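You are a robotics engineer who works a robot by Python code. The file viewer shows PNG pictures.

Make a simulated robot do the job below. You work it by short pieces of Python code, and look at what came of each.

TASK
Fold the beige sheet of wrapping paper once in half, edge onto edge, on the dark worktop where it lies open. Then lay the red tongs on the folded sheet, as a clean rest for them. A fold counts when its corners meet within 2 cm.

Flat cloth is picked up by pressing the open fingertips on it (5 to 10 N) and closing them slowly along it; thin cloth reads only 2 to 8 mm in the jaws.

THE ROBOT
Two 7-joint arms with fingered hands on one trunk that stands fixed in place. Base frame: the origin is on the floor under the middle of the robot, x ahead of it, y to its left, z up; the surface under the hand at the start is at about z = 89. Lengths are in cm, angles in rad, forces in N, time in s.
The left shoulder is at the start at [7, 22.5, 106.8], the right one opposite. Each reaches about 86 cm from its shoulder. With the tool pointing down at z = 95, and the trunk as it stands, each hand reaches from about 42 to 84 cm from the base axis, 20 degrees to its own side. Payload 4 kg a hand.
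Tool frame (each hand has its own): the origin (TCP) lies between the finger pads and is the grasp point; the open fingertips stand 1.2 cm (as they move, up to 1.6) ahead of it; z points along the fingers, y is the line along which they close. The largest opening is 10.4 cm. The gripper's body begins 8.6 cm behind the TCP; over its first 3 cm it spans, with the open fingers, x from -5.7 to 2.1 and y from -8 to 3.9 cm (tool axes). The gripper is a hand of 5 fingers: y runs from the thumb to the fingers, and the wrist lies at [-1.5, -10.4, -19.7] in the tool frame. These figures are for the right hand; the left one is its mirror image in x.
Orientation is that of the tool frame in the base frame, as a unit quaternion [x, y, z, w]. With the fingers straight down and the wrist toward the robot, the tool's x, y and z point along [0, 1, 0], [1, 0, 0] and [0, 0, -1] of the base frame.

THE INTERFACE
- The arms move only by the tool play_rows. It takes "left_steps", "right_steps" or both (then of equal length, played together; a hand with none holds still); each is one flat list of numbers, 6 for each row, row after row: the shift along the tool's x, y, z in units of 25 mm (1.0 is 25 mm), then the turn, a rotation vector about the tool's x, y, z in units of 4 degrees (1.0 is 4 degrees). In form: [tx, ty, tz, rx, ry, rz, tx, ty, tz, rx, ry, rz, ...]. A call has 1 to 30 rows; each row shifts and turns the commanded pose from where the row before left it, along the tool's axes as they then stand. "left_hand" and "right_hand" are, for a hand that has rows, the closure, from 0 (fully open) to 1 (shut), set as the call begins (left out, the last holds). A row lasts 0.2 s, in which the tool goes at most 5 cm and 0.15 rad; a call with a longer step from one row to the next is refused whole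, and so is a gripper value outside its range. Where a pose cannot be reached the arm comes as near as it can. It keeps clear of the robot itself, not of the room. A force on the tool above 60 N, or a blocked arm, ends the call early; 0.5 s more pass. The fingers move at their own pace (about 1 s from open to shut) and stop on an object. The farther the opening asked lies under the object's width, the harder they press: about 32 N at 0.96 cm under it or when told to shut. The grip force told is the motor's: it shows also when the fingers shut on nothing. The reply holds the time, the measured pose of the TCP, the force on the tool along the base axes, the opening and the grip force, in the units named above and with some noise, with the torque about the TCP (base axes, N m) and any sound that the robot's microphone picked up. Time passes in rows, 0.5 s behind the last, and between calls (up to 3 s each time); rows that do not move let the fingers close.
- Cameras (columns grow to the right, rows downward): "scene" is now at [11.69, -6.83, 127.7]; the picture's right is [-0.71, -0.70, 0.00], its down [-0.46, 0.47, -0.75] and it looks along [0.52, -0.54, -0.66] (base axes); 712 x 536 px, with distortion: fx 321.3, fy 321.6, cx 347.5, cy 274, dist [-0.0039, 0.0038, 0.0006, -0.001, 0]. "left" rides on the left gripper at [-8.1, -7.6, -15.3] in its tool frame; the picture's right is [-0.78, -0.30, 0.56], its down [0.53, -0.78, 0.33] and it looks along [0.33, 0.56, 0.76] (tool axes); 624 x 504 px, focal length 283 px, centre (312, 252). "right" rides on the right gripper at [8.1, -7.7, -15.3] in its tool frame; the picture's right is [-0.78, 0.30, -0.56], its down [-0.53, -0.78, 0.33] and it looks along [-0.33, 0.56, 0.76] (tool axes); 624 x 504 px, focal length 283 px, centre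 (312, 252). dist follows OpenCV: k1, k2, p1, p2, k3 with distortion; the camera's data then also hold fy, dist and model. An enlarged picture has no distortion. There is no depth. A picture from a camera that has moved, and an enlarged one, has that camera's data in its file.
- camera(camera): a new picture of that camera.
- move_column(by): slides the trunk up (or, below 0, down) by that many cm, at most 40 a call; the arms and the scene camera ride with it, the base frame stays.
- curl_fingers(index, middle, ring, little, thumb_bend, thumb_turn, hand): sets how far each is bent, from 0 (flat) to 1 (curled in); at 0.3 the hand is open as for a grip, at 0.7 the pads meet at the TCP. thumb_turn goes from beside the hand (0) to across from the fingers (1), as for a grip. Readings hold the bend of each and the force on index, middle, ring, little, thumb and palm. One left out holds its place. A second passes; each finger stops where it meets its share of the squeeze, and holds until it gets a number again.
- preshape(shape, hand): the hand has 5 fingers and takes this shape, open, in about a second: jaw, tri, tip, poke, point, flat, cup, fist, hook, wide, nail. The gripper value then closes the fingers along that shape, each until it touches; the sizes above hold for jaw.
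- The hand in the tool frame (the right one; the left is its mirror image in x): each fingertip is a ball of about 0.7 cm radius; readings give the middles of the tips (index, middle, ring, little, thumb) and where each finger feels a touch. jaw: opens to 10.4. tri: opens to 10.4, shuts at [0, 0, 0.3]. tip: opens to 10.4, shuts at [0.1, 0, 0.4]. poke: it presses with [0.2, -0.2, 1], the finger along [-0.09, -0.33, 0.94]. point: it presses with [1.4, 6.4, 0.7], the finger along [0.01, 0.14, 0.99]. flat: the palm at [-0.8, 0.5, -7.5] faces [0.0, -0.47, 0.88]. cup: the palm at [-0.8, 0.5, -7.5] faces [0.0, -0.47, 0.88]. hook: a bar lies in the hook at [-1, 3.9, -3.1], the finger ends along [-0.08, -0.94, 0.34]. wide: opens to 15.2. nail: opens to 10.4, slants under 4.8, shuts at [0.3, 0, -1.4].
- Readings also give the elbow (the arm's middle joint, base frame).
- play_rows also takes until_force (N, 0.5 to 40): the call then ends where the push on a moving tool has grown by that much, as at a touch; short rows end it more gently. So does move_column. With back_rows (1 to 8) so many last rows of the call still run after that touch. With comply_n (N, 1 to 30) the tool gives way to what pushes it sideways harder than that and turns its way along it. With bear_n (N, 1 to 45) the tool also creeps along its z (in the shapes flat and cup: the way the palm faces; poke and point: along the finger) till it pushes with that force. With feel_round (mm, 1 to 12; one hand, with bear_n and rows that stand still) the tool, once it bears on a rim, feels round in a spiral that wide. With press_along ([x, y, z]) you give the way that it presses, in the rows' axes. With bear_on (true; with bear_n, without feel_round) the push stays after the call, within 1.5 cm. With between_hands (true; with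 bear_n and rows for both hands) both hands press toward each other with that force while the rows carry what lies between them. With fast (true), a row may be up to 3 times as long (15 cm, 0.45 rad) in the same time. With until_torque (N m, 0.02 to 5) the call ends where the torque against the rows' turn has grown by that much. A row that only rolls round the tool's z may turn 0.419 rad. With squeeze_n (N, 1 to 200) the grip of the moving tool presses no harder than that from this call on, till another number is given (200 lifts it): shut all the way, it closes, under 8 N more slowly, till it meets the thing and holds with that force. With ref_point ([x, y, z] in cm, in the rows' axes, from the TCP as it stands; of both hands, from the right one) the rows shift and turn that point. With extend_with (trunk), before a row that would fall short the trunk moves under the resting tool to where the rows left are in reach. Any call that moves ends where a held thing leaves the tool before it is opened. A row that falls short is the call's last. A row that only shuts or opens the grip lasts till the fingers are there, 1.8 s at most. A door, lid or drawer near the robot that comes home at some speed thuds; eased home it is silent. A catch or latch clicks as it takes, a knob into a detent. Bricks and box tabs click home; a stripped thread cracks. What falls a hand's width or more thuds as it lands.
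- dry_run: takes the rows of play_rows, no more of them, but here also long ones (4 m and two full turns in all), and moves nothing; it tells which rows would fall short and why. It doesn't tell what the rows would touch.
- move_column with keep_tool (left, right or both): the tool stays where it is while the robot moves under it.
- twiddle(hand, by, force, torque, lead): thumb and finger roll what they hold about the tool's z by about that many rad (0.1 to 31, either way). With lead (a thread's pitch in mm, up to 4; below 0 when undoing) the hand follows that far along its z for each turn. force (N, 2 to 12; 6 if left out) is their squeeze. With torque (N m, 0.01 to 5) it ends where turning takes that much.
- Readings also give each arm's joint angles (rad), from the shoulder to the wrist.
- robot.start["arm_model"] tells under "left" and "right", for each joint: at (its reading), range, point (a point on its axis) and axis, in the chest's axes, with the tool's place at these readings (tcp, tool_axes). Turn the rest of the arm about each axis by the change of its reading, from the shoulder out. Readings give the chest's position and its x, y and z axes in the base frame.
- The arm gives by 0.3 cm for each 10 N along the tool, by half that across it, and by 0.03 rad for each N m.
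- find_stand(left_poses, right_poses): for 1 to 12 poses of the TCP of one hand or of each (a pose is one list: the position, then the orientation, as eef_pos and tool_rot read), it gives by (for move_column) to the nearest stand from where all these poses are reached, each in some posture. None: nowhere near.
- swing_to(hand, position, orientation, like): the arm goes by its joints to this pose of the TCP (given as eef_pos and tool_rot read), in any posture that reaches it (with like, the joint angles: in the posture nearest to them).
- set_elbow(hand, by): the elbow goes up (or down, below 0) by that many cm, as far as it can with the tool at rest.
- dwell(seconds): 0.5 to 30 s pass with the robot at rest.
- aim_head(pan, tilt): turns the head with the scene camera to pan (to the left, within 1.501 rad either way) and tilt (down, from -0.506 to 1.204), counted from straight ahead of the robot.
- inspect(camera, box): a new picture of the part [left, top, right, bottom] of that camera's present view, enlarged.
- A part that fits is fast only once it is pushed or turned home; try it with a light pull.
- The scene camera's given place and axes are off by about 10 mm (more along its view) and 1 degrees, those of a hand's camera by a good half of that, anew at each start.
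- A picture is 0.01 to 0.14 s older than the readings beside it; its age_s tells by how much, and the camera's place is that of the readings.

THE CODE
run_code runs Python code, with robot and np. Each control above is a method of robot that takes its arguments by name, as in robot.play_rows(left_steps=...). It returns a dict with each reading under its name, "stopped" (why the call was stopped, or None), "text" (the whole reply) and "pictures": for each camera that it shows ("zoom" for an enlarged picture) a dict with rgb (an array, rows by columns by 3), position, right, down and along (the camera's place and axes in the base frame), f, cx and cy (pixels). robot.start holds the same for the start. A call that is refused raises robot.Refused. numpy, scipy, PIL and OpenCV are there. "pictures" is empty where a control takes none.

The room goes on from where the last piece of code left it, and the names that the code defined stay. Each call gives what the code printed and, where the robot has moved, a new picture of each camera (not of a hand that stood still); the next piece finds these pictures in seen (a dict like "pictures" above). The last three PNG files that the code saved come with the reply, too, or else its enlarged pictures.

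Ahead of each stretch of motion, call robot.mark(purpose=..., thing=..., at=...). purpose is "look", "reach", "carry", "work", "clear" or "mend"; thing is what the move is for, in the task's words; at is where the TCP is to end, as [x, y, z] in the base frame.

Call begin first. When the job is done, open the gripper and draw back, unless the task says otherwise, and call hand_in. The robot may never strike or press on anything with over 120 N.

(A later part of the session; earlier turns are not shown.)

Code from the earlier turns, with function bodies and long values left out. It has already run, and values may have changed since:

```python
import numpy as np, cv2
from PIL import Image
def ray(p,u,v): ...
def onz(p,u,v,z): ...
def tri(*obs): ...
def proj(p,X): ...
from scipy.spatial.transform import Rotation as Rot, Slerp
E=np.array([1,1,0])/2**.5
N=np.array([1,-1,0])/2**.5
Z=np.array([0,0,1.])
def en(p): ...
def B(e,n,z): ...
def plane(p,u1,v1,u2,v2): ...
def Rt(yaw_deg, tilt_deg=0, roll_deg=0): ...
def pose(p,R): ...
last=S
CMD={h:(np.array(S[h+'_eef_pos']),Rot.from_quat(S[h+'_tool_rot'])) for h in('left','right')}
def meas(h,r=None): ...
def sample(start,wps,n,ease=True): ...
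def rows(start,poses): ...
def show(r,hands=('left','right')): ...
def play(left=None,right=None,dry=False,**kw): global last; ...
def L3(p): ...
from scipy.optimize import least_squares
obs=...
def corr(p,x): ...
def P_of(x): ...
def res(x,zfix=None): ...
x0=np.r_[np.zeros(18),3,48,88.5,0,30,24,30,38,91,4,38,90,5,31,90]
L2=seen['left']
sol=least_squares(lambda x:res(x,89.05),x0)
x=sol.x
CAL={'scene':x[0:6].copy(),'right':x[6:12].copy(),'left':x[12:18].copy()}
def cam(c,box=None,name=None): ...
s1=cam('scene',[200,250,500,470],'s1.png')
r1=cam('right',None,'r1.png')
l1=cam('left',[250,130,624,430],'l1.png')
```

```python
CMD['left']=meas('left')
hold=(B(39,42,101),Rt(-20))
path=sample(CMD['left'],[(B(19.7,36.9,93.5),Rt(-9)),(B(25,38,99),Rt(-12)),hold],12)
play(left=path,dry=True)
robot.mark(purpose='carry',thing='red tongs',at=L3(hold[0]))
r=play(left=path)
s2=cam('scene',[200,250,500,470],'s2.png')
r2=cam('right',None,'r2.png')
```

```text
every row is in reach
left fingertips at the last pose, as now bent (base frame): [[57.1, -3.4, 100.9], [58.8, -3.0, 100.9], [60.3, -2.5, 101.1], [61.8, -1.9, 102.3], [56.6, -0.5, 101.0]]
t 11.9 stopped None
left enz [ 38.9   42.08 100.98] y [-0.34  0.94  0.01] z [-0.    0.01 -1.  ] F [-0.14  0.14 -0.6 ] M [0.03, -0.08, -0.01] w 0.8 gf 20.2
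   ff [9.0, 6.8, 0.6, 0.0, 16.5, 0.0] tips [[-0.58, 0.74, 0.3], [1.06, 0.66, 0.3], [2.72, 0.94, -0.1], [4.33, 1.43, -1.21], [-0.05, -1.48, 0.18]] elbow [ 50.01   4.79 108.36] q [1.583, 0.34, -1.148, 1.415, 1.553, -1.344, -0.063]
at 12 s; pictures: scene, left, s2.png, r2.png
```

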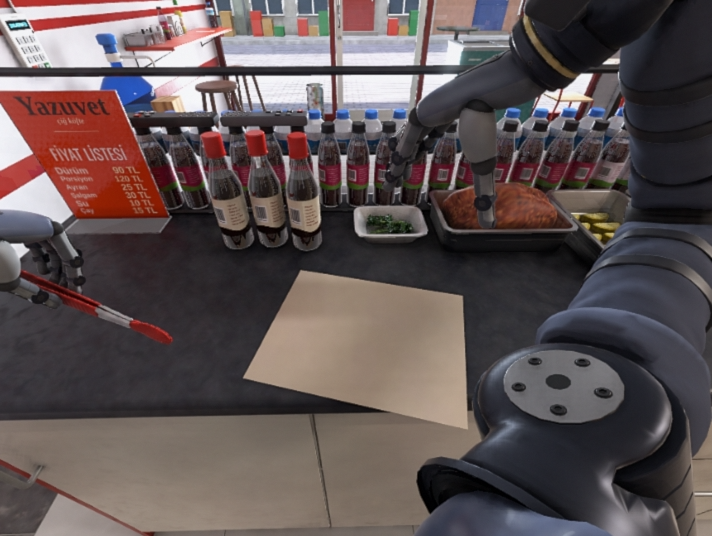

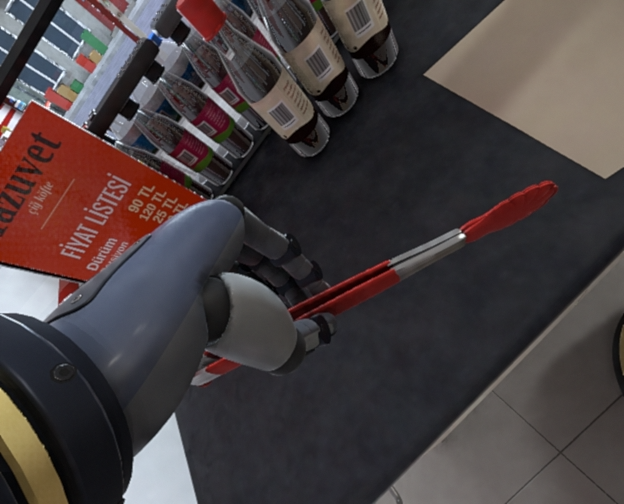

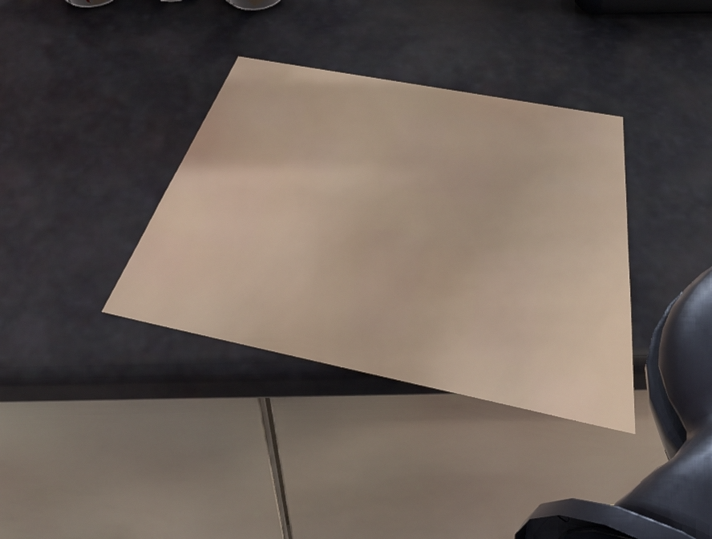

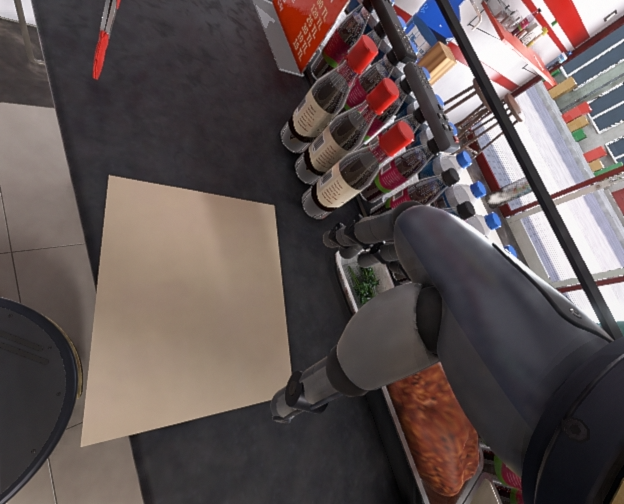

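```python
sc2=corr(seen['scene'],CAL['scene']);l2=corr(seen['left'],CAL['left'])
C={}
for k,(p,q) in {'NL':((102,312),(109,175.5)),'FL':((237.5,56.5),(275,205)),'FR':((623,117),None),'NR':((635.5,434),(81,446))}.items():
    C[k]=onz(s2,*p,89.05)
    if q:
        X,e_=tri((s2,*p),(r2,*q));print(k,en(X),e_,en(onz(s2,*p,89.05)),en(onz(r2,*q,89.05)))
        C[k]=(C[k]+onz(r2,*q,89.05))/2
print({k:en(v) for k,v in C.items()})
print(en(onz(l2,424,75,89.05)),en(onz(l2,605,178,89.05)))
T,e_=tri((sc2,173,342),(r2,96,79),(l2,557,187));print('tip',en(T),e_)
p,R=meas('left');print('tip in tool',R.inv().apply(T-p))
T2,e_=tri((sc2,133,324),(l2,463,236));print('neck',en(T2),e_,R.inv().apply(T2-p))
M=(C['NL']+C['FL'])/2;u=(C['NL']+C['FL']-C['NR']-C['FR']);u/=np.linalg.norm(u)
yaw=90-np.degrees(np.arctan2(u@N,u@E));print(en(M),yaw)
P0=M-2.85*u;P0[2]=93
pathR=sample(CMD['right'],[(P0+np.array([0,0,6])-3*u,Rt(yaw-4)),(P0,Rt(yaw))],12)
play(right=pathR,dry=True)
play(right=[(P0,Rt(yaw)),(P0-[0,0,3],Rt(yaw)),(B(16,48,92),Rt(90)),(B(12,48,99),Rt(90,10)),(B(4,48,101),Rt(90,20)),(B(-3,48,97),Rt(90,30)),(B(-7,48,92),Rt(90,30))],dry=True)
```

```text
NL [18.18 37.   88.94] [0.02, 0.02] [18.16 36.94 89.05] [18.1  36.98 89.05]
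FL [12.53 60.16 88.67] [0.02, 0.02] [12.43 59.69 89.05] [12.38 59.91 89.05]
NR [-10.86  29.54  88.95] [0.05, 0.05] [-10.87  29.49  89.05] [-10.8   29.57  89.05]
{'NL': array([18.13, 36.96, 89.05]), 'FL': array([12.4 , 59.8 , 89.05]), 'FR': array([-16.69,  52.21,  89.05]), 'NR': array([-10.83,  29.53,  89.05])}
[12.51 59.51 89.05] [18.17 37.01 89.05]
tip [24.59 36.89 97.66] [0.12, 0.04, 0.09]
tip in tool [-15.22  -0.02   3.31]
neck [29.84 38.72 98.77] [0.01, 0.01] [-9.66 -0.08  2.21]
[15.27 48.38 89.05] 75.49384850684645
every row is in reach
right fingertips at the last pose, as now bent (base frame): [[47.4, -21.3, 92.8], [48.3, -22.8, 92.7], [49.2, -24.2, 93.1], [49.8, -25.6, 95.0], [37.6, -27.8, 92.9]]
every row is in reach
right fingertips at the last pose, as now bent (base frame): [[32.3, -34.7, 94.7], [33.6, -35.8, 94.7], [34.7, -37.2, 95.0], [34.9, -39.0, 96.6], [25.6, -42.3, 88.9]]
at 12 s; pictures: scene
```

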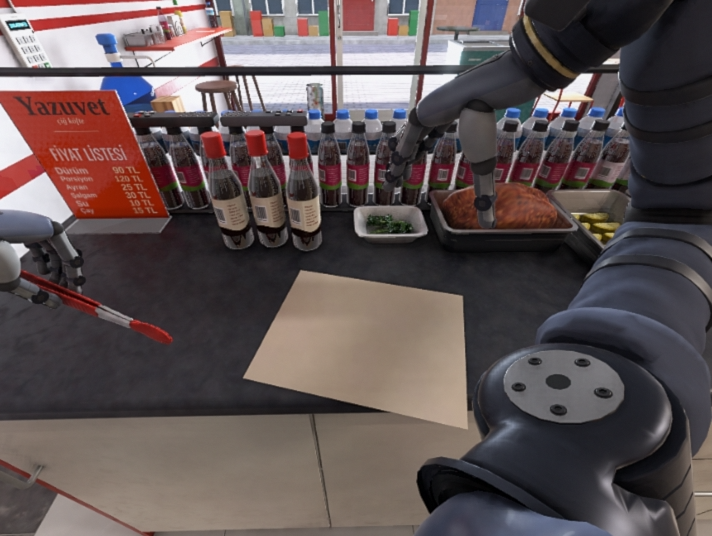

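```python
CMD['right']=meas('right')
pathR=sample(CMD['right'],[(P0+np.array([0,0,6])-3*u,Rt(yaw-4)),(P0,Rt(yaw))],12)
robot.mark(purpose='reach',thing='beige sheet of wrapping paper',at=L3([P0[0],P0[1],90.1]))
r=play(right=pathR,right_hand=0.44)
show(r,['left'])
l3=cam('left',None,'l3.png')
r3=cam('right',[212,150,462,420],'r3.png')
```

```text
t 15.3 stopped None
right enz [12.58 47.67 93.1 ] y [ 0.97  0.25 -0.  ] z [-0. -0. -1.] F [-0.    0.99  0.5 ] M [0.01, -0.04, -0.01] w 5.77 gf 0.1
   ff [0.0, 0.0, 0.1, 0.0, 0.0, 0.0] tips [[0.58, 3.6, 0.37], [-1.06, 3.7, 0.39], [-2.71, 3.74, 0.04], [-4.16, 3.86, -1.18], [-0.05, -3.72, 0.3]] elbow [-27.91  45.88 120.59] q [-0.26, 2.011, 0.305, 2.313, 1.634, -0.698, 0.447]
t 15.3 stopped None
left enz [ 38.86  42.09 100.98] y [-0.34  0.94  0.  ] z [ 0.    0.01 -1.  ] F [ 0.85 -0.   -1.1 ] M [0.01, -0.04, -0.03] w 0.77 gf 19.6
   ff [8.5, 6.6, 1.2, 0.1, 16.5, 0.0] tips [[-0.58, 0.74, 0.3], [1.06, 0.66, 0.3], [2.76, 0.74, -0.03], [4.33, 1.43, -1.21], [0.0, -1.52, 0.23]] elbow [ 50.01   4.79 108.36] q [1.583, 0.34, -1.148, 1.419, 1.552, -1.344, -0.061]
at 15 s; pictures: scene, right, l3.png, r3.png
```

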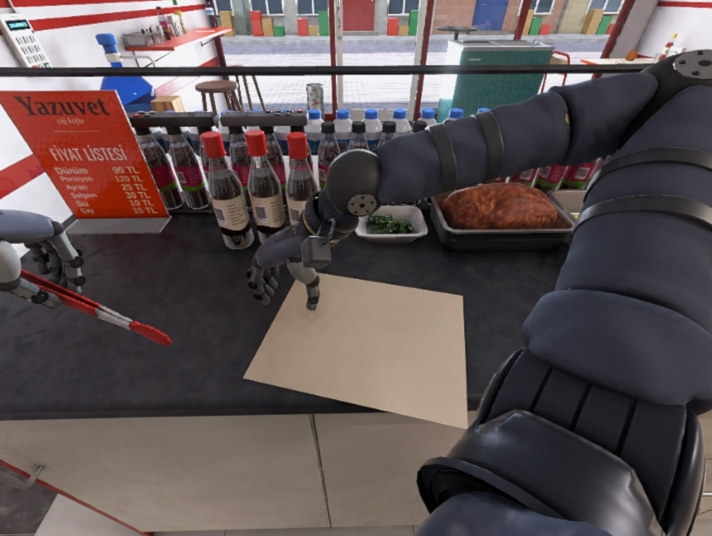

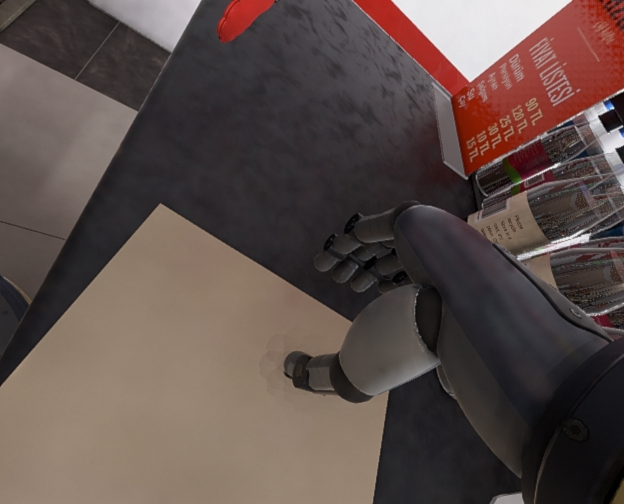

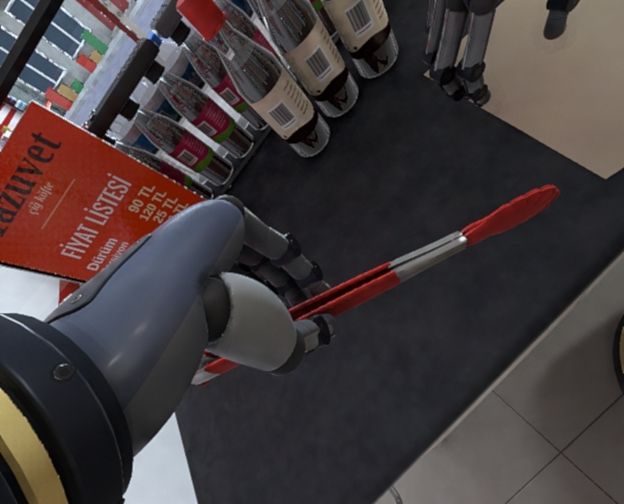

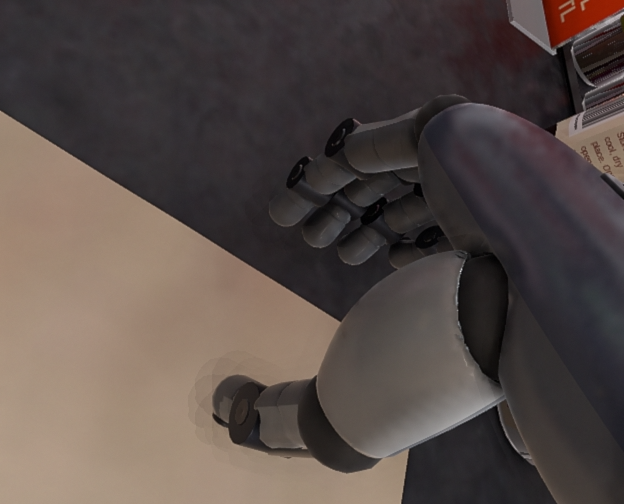

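```python
rr=corr(seen['right'],CAL['right'])
p,R=meas('right')
for uv in[(160,203.5),(352,322)]: print(R.inv().apply(onz(rr,*uv,89.05)-p))
for uv in[(0,110),(340,321)]: print(R.inv().apply(onz(r3,*uv,89.05)-p))
for t in last['right_fingertips']: print(proj(r3,p+R.apply(t)))
```

```text
[11.89  2.61  4.07]
[-5.92  2.76  4.03]
[11.21  2.66  4.07]
[-5.92  2.76  4.03]
[286.2  211.72]
[317.61 231.38]
[353.24 249.05]
[400.68 257.24]
[238.03 405.72]
at 15 s; pictures: none, as the robot has not moved
```

```python
CMD['right']=meas('right');CMD['left']=meas('left')
Rp=Rt(yaw)
P1=P0-0.1*u
def at(P,z): q=np.array(P,float);q[2]=z;return q
path=[(at(P1,z),Rp) for z in(92.2,91.2,90.6,90.35)]
r=play(left=[CMD['left']]*4,right=path,left_hand=1.0,squeeze_n=200)
robot.mark(purpose='work',thing='beige sheet of wrapping paper',at=L3(at(P1,90.0)))
r=play(right=[CMD['right']]*5,bear_n=7)
r=play(right=[CMD['right']]*2,bear_n=7,right_hand=0.55)
r=play(right=[CMD['right']]*2,bear_n=7,right_hand=0.66)
r4=cam('right',[162,150,462,420],'r4.png')
s4=cam('scene',[200,230,480,440],'s4.png')
```

```text
t 16.4 stopped None
left enz [ 38.87  42.09 100.98] y [-0.34  0.94  0.  ] z [ 0.    0.01 -1.  ] F [ 0.14  0.14 -1.5 ] M [0.0, -0.03, 0.01] w 0.29 gf 31.7
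   ff [16.2, 11.3, 1.3, 0.0, 28.6, 0.1] tips [[-0.48, 0.6, 0.43], [1.48, 0.6, 0.24], [2.6, 0.62, -0.19], [4.3, 1.27, -1.35], [0.0, -1.52, 0.23]] elbow [ 50.01   4.79 108.36] q [1.583, 0.34, -1.148, 1.419, 1.552, -1.344, -0.061]
right enz [12.39 47.69 90.25] y [0.97 0.25 0.01] z [ 0.01  0.   -1.  ] F [-0.64 -0.64  1.  ] M [0.01, 0.0, 0.0] w 5.77 gf 0.2
   ff [0.0, 0.1, 0.1, 0.0, 0.0, 0.0] tips [[0.58, 3.6, 0.37], [-1.06, 3.7, 0.39], [-2.71, 3.74, 0.04], [-4.16, 3.86, -1.18], [-0.05, -3.72, 0.3]] elbow [-27.75  46.52 119.59] q [-0.314, 1.991, 0.264, 2.339, 1.494, -0.639, 0.51]
t 17.7 stopped None
right enz [12.57 47.67 90.21] y [0.97 0.25 0.  ] z [ 0.    0.01 -1.  ] F [-0.21  0.07  7.1 ] M [-0.13, 0.23, -0.03] w 5.84 gf 0.2
   ff [0.9, 0.0, 0.0, 0.1, 0.0, 0.0] tips [[0.58, 3.6, 0.37], [-1.06, 3.7, 0.39], [-2.71, 3.74, 0.04], [-4.16, 3.86, -1.18], [-0.02, -3.89, 0.26]] elbow [-27.08  46.54 119.77] q [-0.33, 2.004, 0.271, 2.335, 1.487, -0.634, 0.517]
t 18.6 stopped None
right enz [12.55 47.75 90.02] y [0.97 0.25 0.01] z [ 0.    0.01 -1.  ] F [-0.35 -0.35  0.5 ] M [0.03, -0.02, -0.03] w 3.38 gf 11.7
   ff [0.0, 0.1, 0.1, 0.1, 0.1, 0.1] tips [[0.53, 1.77, 0.2], [-1.1, 2.41, 0.22], [-2.68, 2.82, -0.04], [-4.16, 2.99, -1.28], [0.17, -0.54, -0.27]] elbow [-27.53  46.32 119.61] q [-0.33, 1.997, 0.265, 2.337, 1.477, -0.63, 0.522]
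t 19.9 stopped None
right enz [12.58 47.78 89.97] y [0.97 0.24 0.01] z [ 0.01  0.01 -1.  ] F [0.99 0.57 3.2 ] M [0.08, -0.02, -0.01] w 2.96 gf 8.7
   ff [3.4, 0.1, 0.0, 0.0, 0.1, 0.0] tips [[0.53, 1.77, 0.2], [-1.17, 2.06, 0.25], [-2.7, 2.4, 0.13], [-4.28, 2.57, -1.26], [0.29, 0.2, -0.56]] elbow [-27.65  46.46 119.29] q [-0.328, 1.993, 0.264, 2.339, 1.471, -0.628, 0.522]
at 21 s; pictures: scene, right, left, r4.png, s4.png
```

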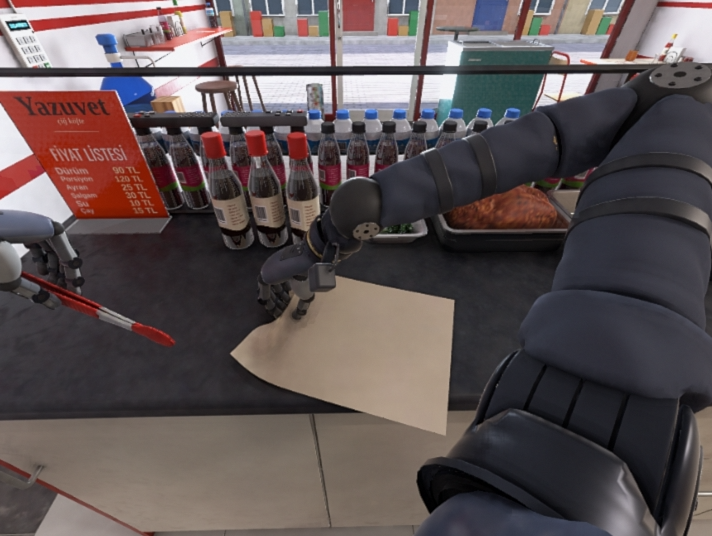

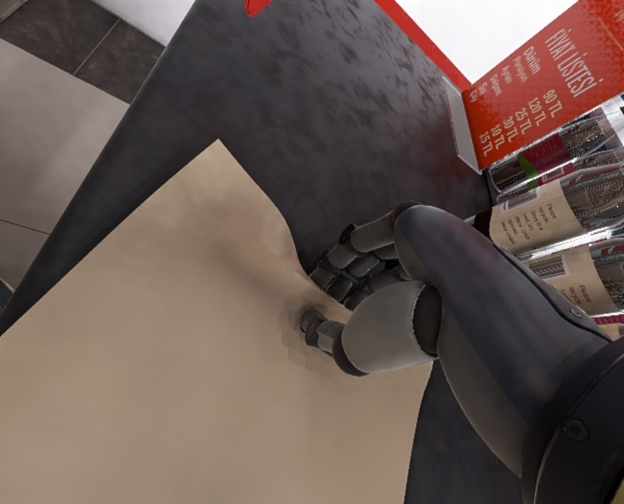

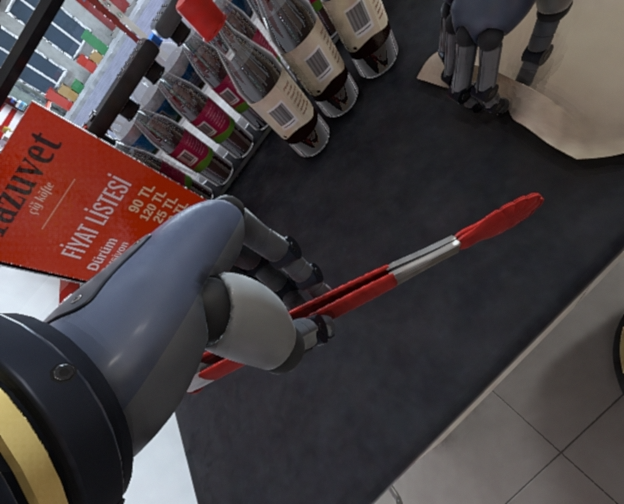

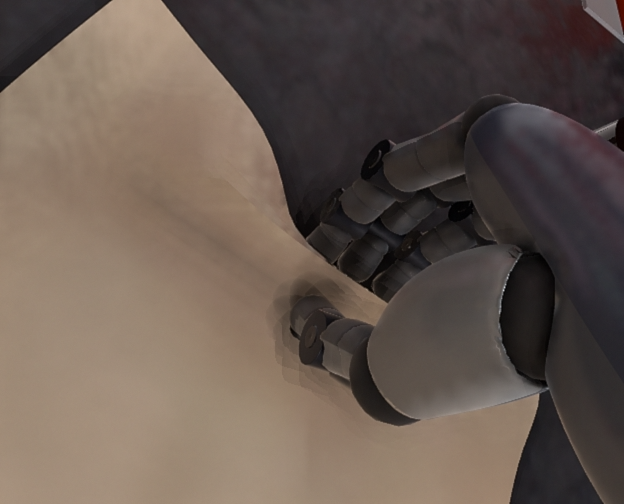

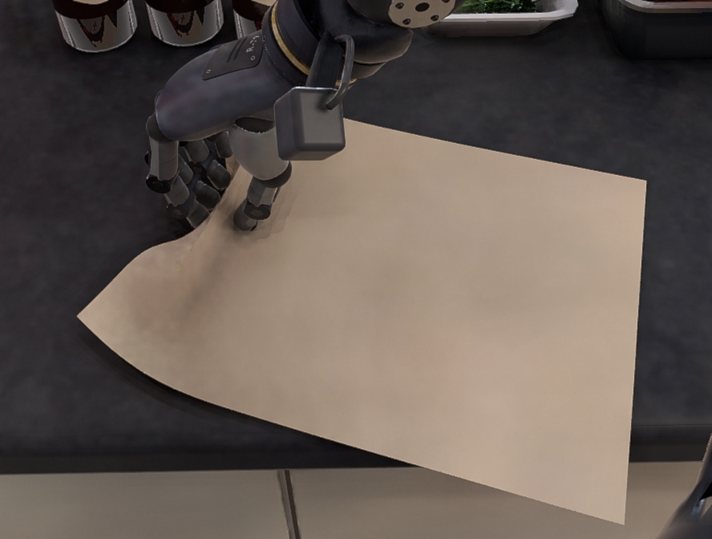

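```python
rr_=robot.camera(camera='right');print(rr_.keys())
if 'right_fingertips' in rr_: show(rr_)
r5=cam('right',[270,230,390,350],'r5.png')
l5=cam('left',[400,20,624,200],'l5.png')
s5=cam('scene',[0,220,190,360],'s5.png')
p,R=meas('right')
for t in last['right_fingertips']: print(proj(r5,p+R.apply(t)))
```

```text
dict_keys(['stopped', 'text', 'taken', 'pictures'])
[267.69 224.95]
[346.34 261.23]
[419.48 285.88]
[541.39 305.01]
[278.95 305.74]
at 21 s; pictures: r5.png, l5.png, s5.png
```

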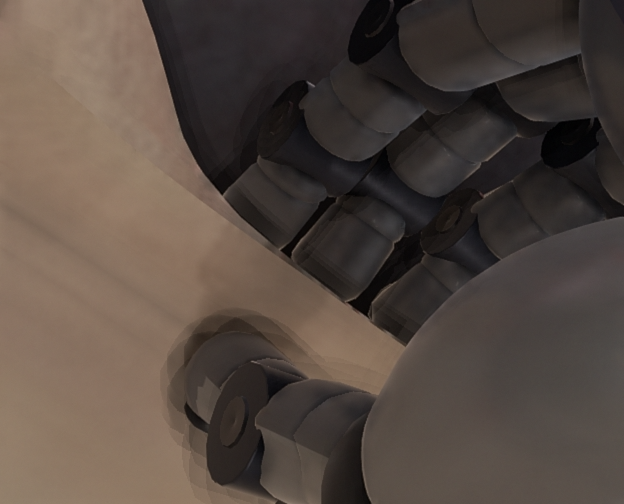

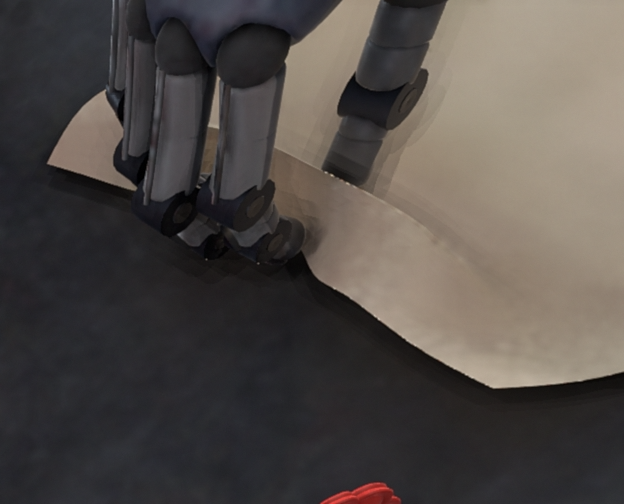

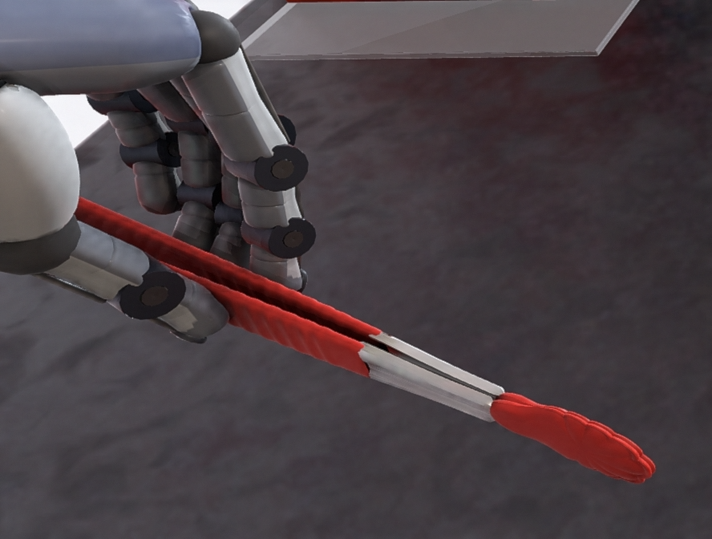

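```python
r=play(right=[CMD['right']]*2,bear_n=5,right_hand=0.8)
r=play(right=[CMD['right']]*2,bear_n=4,right_hand=1.0,squeeze_n=20)
r5=cam('right',[220,180,420,380],'r5.png')
l5=cam('left',[400,20,624,200],'l5.png')
s5=cam('scene',[200,230,480,440],'s5.png')
```

```text
t 21.5 stopped None
right enz [12.55 47.67 90.08] y [0.97 0.25 0.02] z [ 0.01  0.01 -1.  ] F [2.12 0.   4.8 ] M [0.14, -0.06, -0.01] w 1.81 gf 3.0
   ff [4.8, 0.0, 0.0, 0.0, 0.0, 0.1] tips [[0.62, 1.89, 0.34], [-1.13, 1.71, 0.27], [-2.73, 1.48, 0.08], [-4.16, 1.67, -1.22], [0.06, -0.68, 0.05]] elbow [-27.94  46.39 119.48] q [-0.325, 1.991, 0.264, 2.339, 1.475, -0.628, 0.522]
t 22.9 stopped None
right enz [12.53 47.69 90.06] y [0.97 0.24 0.01] z [ 0.01  0.   -1.  ] F [-1.34 -1.34  4.8 ] M [0.07, 0.0, 0.02] w 1.14 gf 20.5
   ff [4.2, 0.1, 0.0, 0.0, 0.0, 0.1] tips [[0.58, 1.23, 0.25], [-1.07, 1.23, 0.25], [-2.67, 1.18, 0.1], [-4.19, 1.42, -1.24], [0.13, -0.07, -0.1]] elbow [-27.58  46.35 119.83] q [-0.326, 1.993, 0.264, 2.337, 1.48, -0.63, 0.518]
at 23 s; pictures: scene, right, r5.png, l5.png, s5.png
```

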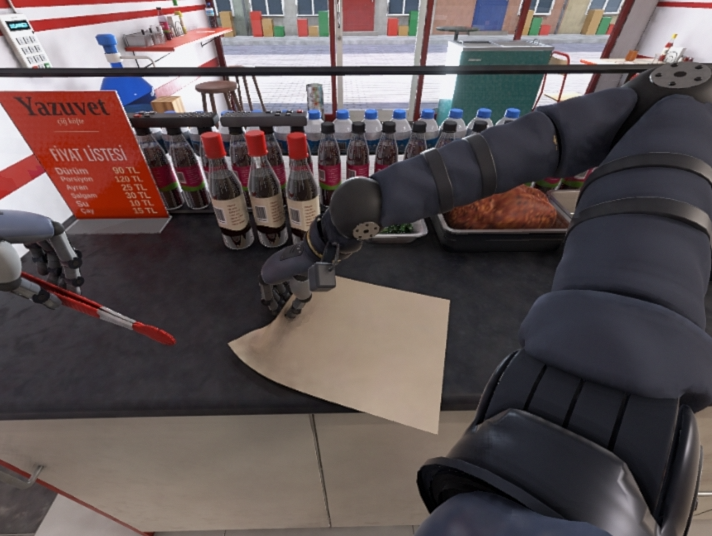

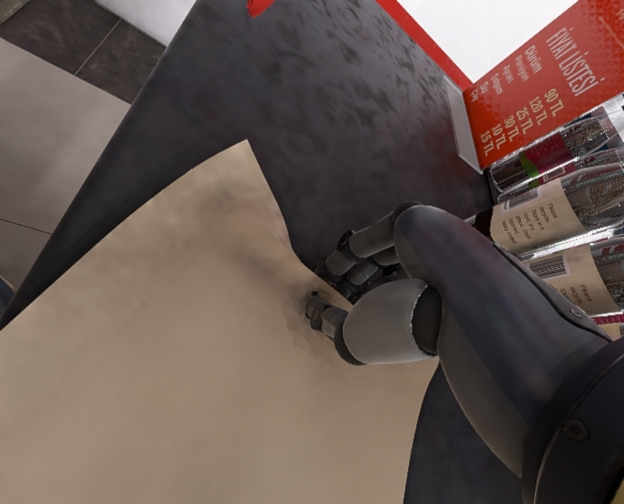

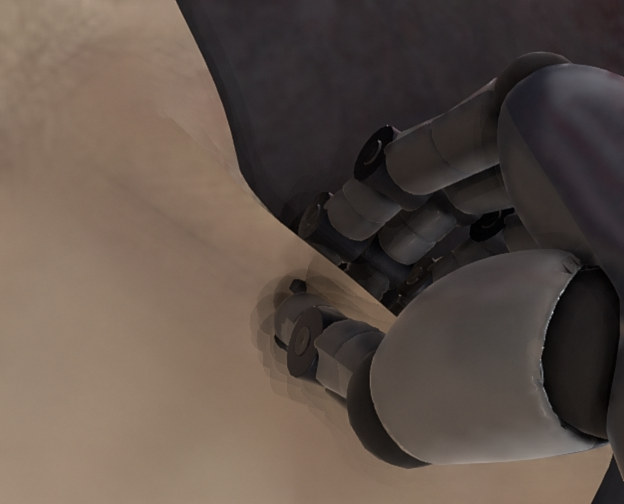

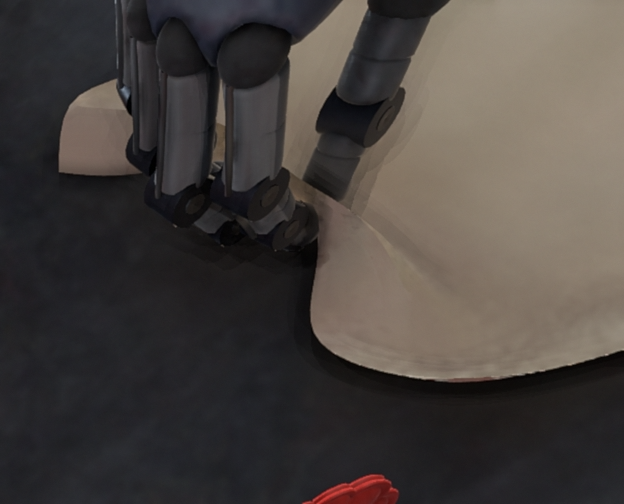

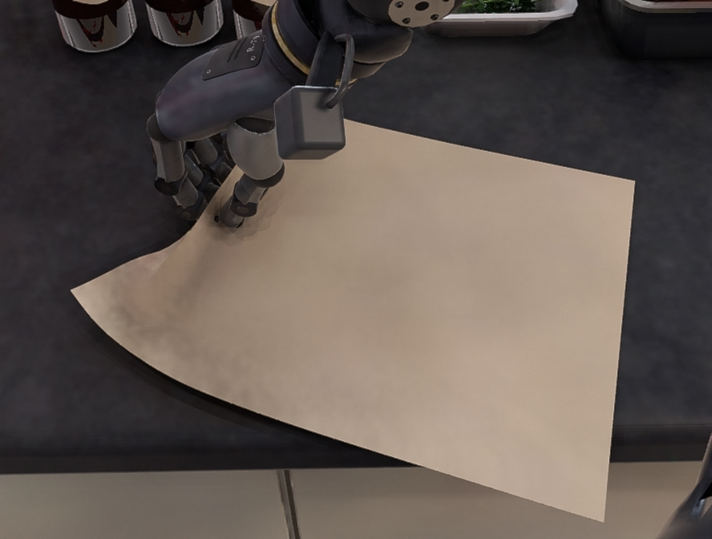

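```python
FR=onz(s5,635,181,89.05);NR=onz(s5,604,522,89.05)
v=FR-NR;ang=np.degrees(np.arctan2(-(v@E),v@N));mid=(FR+NR)/2
p,R=meas('right')
print(en(FR),en(NR),ang,np.linalg.norm(v),'mid right edge in tool',R.inv().apply(mid-p))
# hand pose that would put the right edge square, its middle at e=-8.5, n=48.2
dR=Rot.from_rotvec(np.radians(ang)*Z)
pt=B(-8.5,48.2,89.05)+dR.apply(p-mid);pt[2]=91.6
print(en(pt),en((dR*R).apply([0,1,0])))
Rd=Rt(yaw+ang)
path=sample(CMD['right'],[(at(p,91.2),Rt(yaw)),(pt,Rd)],12)
play(right=path,dry=True)
robot.mark(purpose='mend',thing='beige sheet of wrapping paper',at=L3(pt))
r=play(right=path)
l5=cam('left',[400,0,624,200],'l5.png')
s5=cam('scene',[180,220,480,440],'s5.png')
```

```text
[-14.21  51.15  89.05] [-7.08 28.92 89.05] 17.778173331496603 23.346027870393105 mid right edge in tool [  1.74 -24.35   0.81]
[15.91 48.41 91.6 ] [ 1.   -0.06  0.01]
every row is in reach
right fingertips at the last pose, as now bent (base frame): [[45.9, -21.7, 91.1], [47.0, -22.9, 91.1], [48.1, -24.0, 91.3], [49.4, -24.9, 92.6], [45.3, -23.0, 91.4]]
t 26.5 stopped None
right enz [15.68 48.39 91.4 ] y [ 1.   -0.06 -0.01] z [-0.01 -0.   -1.  ] F [ 0.57  0.   -0.3 ] M [-0.02, 0.0, -0.03] w 0.87 gf 20.2
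   ff [0.0, 0.0, 0.1, 0.1, 0.0, 0.0] tips [[0.58, 1.38, 0.24], [-0.99, 1.11, 0.3], [-2.71, 0.88, -0.07], [-4.27, 1.12, -1.17], [0.16, -0.01, 0.01]] elbow [-24.16  48.29 119.34] q [-0.552, 2.054, 0.504, 2.145, 1.936, -0.634, -0.105]
at 27 s; pictures: scene, right, l5.png, s5.png
```

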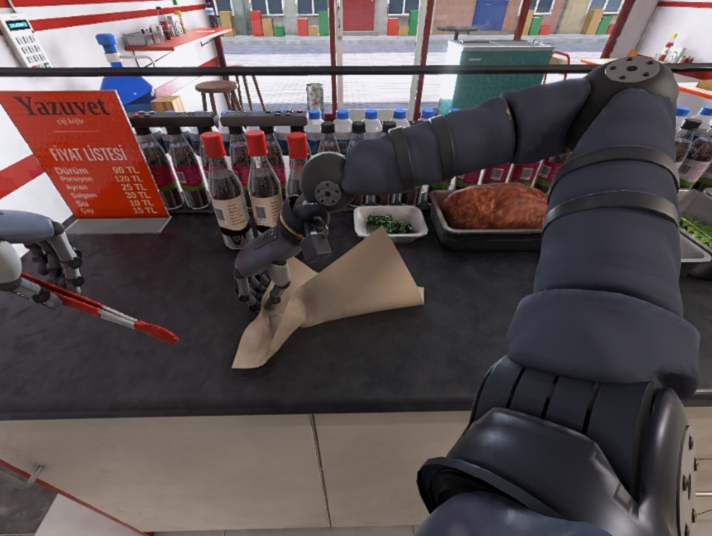

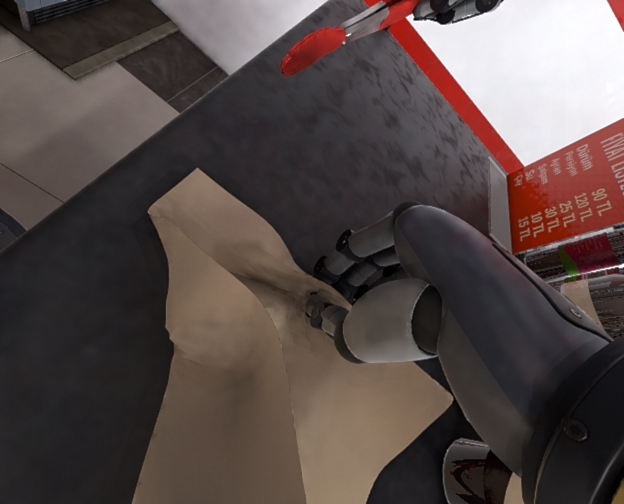

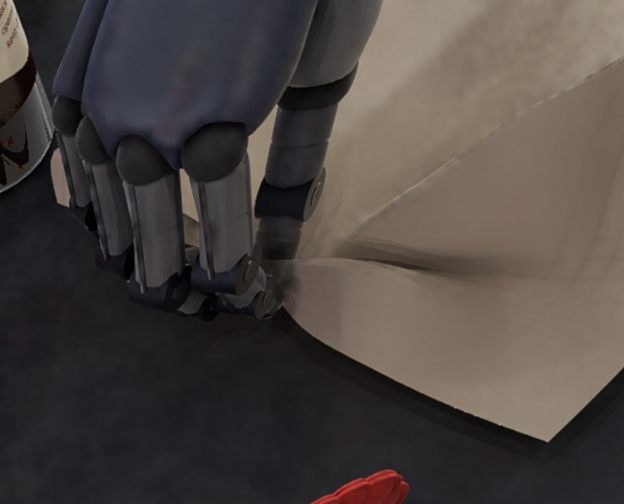

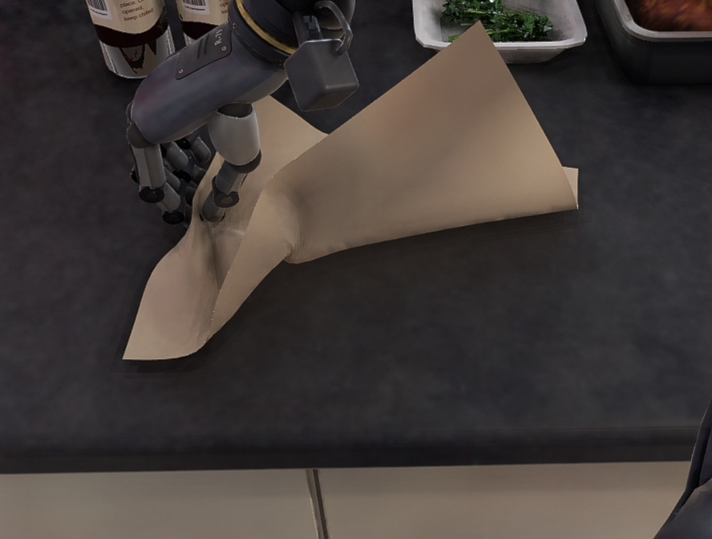

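```python
ims=[]
ims.append(cam('scene',[180,200,480,425])['rgb'])
for i in range(3):
    r=robot.dwell(seconds=0.7);last=r;show(r,['right'])
    ims.append(cam('scene',[180,200,480,425])['rgb'])
Image.fromarray(np.vstack([np.hstack(ims[:2]),np.hstack(ims[2:])])).save('seq.png')
```

```text
t 27.3 stopped None
right enz [15.68 48.4  91.4 ] y [ 1.   -0.06 -0.01] z [-0.01 -0.   -1.  ] F [ 0.35  0.92 -1.2 ] M [-0.07, -0.01, -0.02] w 0.87 gf 20.1
   ff [0.1, 0.0, 0.0, 0.0, 0.1, 0.0] tips [[0.58, 1.38, 0.24], [-0.99, 1.11, 0.3], [-2.71, 0.88, -0.07], [-4.27, 1.12, -1.17], [0.16, -0.01, 0.01]] elbow [-24.16  48.29 119.34] q [-0.552, 2.054, 0.504, 2.143, 1.936, -0.634, -0.105]
t 28.0 stopped None
right enz [15.68 48.4  91.39] y [ 1.   -0.06 -0.01] z [-0.01 -0.   -1.  ] F [ 0.21  0.07 -0.1 ] M [-0.01, 0.0, 0.01] w 0.87 gf 19.4
   ff [0.0, 0.0, 0.0, 0.0, 0.0, 0.0] tips [[0.58, 1.38, 0.24], [-0.99, 1.11, 0.3], [-2.71, 0.88, -0.07], [-4.27, 1.12, -1.17], [0.16, -0.01, 0.01]] elbow [-24.16  48.29 119.34] q [-0.552, 2.054, 0.504, 2.145, 1.936, -0.634, -0.105]
t 28.7 stopped None
right enz [15.68 48.4  91.39] y [ 1.   -0.06 -0.01] z [-0.01 -0.   -1.  ] F [-0.57  0.42  0.3 ] M [0.0, 0.03, 0.0] w 0.87 gf 19.7
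   ff [0.1, 0.1, 0.0, 0.0, 0.0, 0.1] tips [[0.58, 1.38, 0.24], [-0.99, 1.11, 0.3], [-2.71, 0.88, -0.07], [-4.27, 1.12, -1.17], [0.16, -0.01, 0.01]] elbow [-24.16  48.29 119.34] q [-0.552, 2.054, 0.504, 2.143, 1.936, -0.634, -0.105]
at 29 s; pictures: scene, seq.png
```

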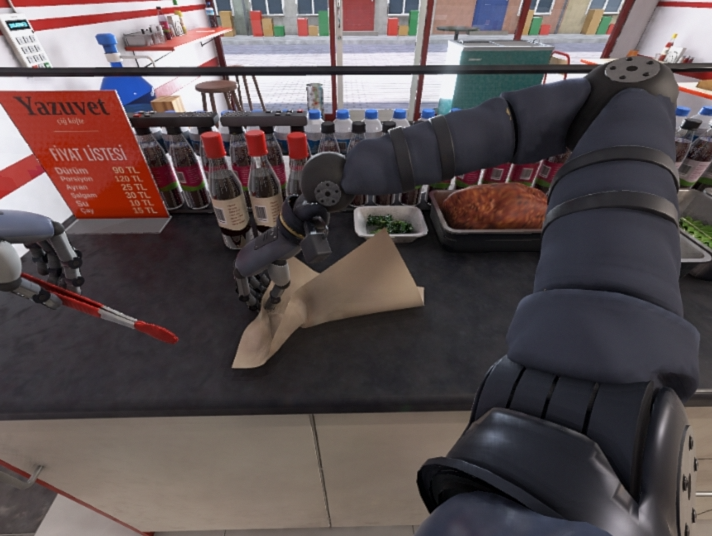

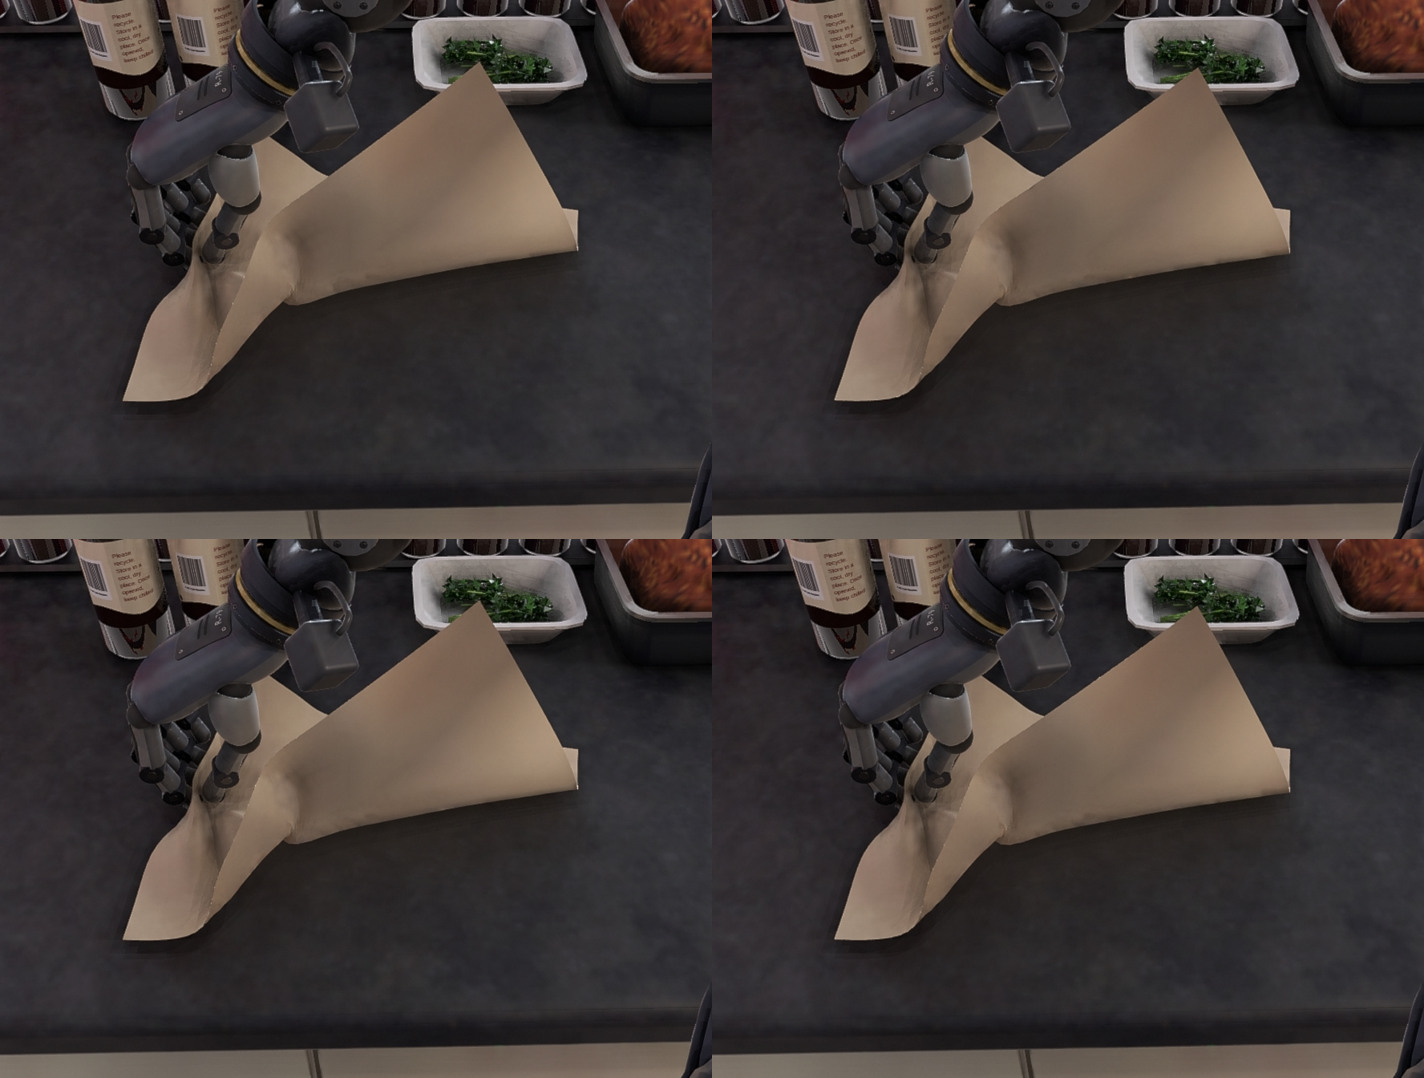

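```python
r6=cam('right',[230,220,410,380],'r6.png')
l6=cam('left',[400,0,624,180],'l6.png')
s6=cam('scene',[220,240,340,380],'s6.png')
p,R=meas('right')
for t in last['right_fingertips']: print(proj(r6,p+R.apply(t)),proj(s6,p+R.apply(t)),proj(l6,p+R.apply(t)))
rf=corr(seen['right'],CAL['right']) if 'right' in seen else cam('right')
sf=cam('scene',[180,200,480,425])
for k,(a_,b_) in {'NL':((123,401),(198,168)),'nearkink':((205,388),(148,211)),'FL':((270,136),(454,399)),'kink':((295,303),(168,335))}.items():
    X,e_=tri((sf,*a_),(rf,*b_));print(k,en(X),e_)
print('FR',en(onz(sf,578,210,89.1)),en(onz(sf,578,250,89.1)))
```

```text
[290.51 220.69] [290.17 267.52] [238.93 323.2 ]
[340.39 266.99] [301.6  240.66] [201.33 309.63]
[406.06 309.94] [310.23 205.61] [160.01 288.83]
[493.22 325.2 ] [304.41 162.81] [112.46 265.84]
[292.31 285.32] [324.18 254.29] [252.69 282.14]
NL [19.34 37.29 91.05] [0.04, 0.04]
nearkink [14.52 37.31 92.21] [0.08, 0.08]
FL [ 11.05  48.89 100.97] [0.03, 0.03]
kink [ 9.67 41.33 94.57] [0.14, 0.14]
FR [-10.24  54.38  89.1 ] [-9.45 50.26 89.1 ]
at 29 s; pictures: r6.png, l6.png, s6.png
```

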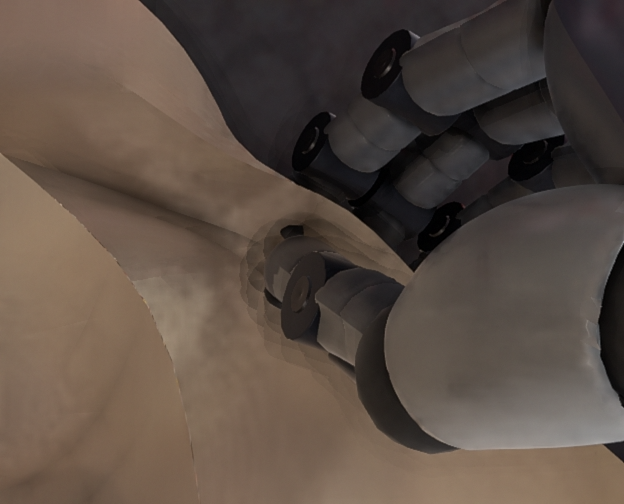

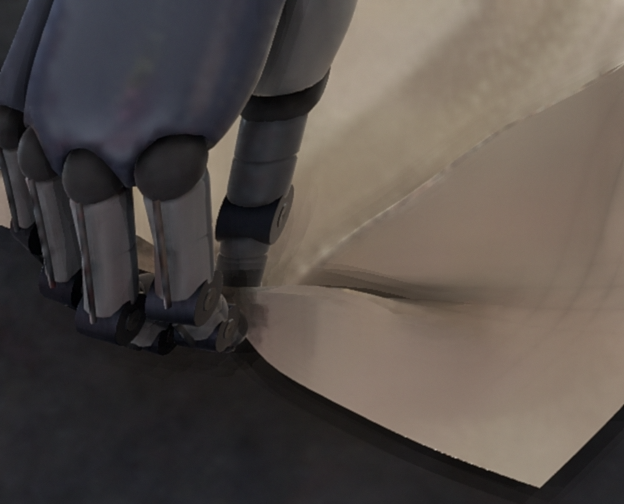

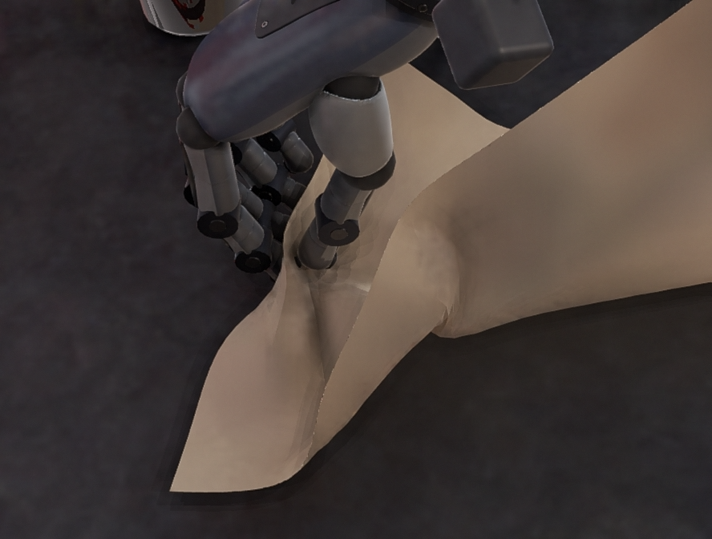

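```python
robot.mark(purpose='mend',thing='beige sheet of wrapping paper',at=L3(CMD['right'][0]))
r=play(right=[CMD['right']]*3,right_hand=1.0,squeeze_n=4)
s6=cam('scene',[180,200,480,425],'s6.png')
l6=cam('left',None,'l6.png')
```

```text
t 29.8 stopped None
right enz [15.68 48.4  91.39] y [ 1.   -0.06 -0.01] z [-0.01 -0.   -1.  ] F [-0.21 -0.92  0.7 ] M [0.01, 0.01, -0.03] w 0.56 gf 4.0
   ff [0.0, 0.0, 0.0, 0.1, 0.0, 0.0] tips [[0.61, 1.43, 0.4], [-0.99, 1.11, 0.3], [-2.71, 0.88, -0.07], [-4.31, 0.95, -1.22], [0.07, -0.16, 0.14]] elbow [-24.16  48.29 119.34] q [-0.552, 2.054, 0.504, 2.145, 1.936, -0.634, -0.105]
at 30 s; pictures: scene, right, s6.png, l6.png
```

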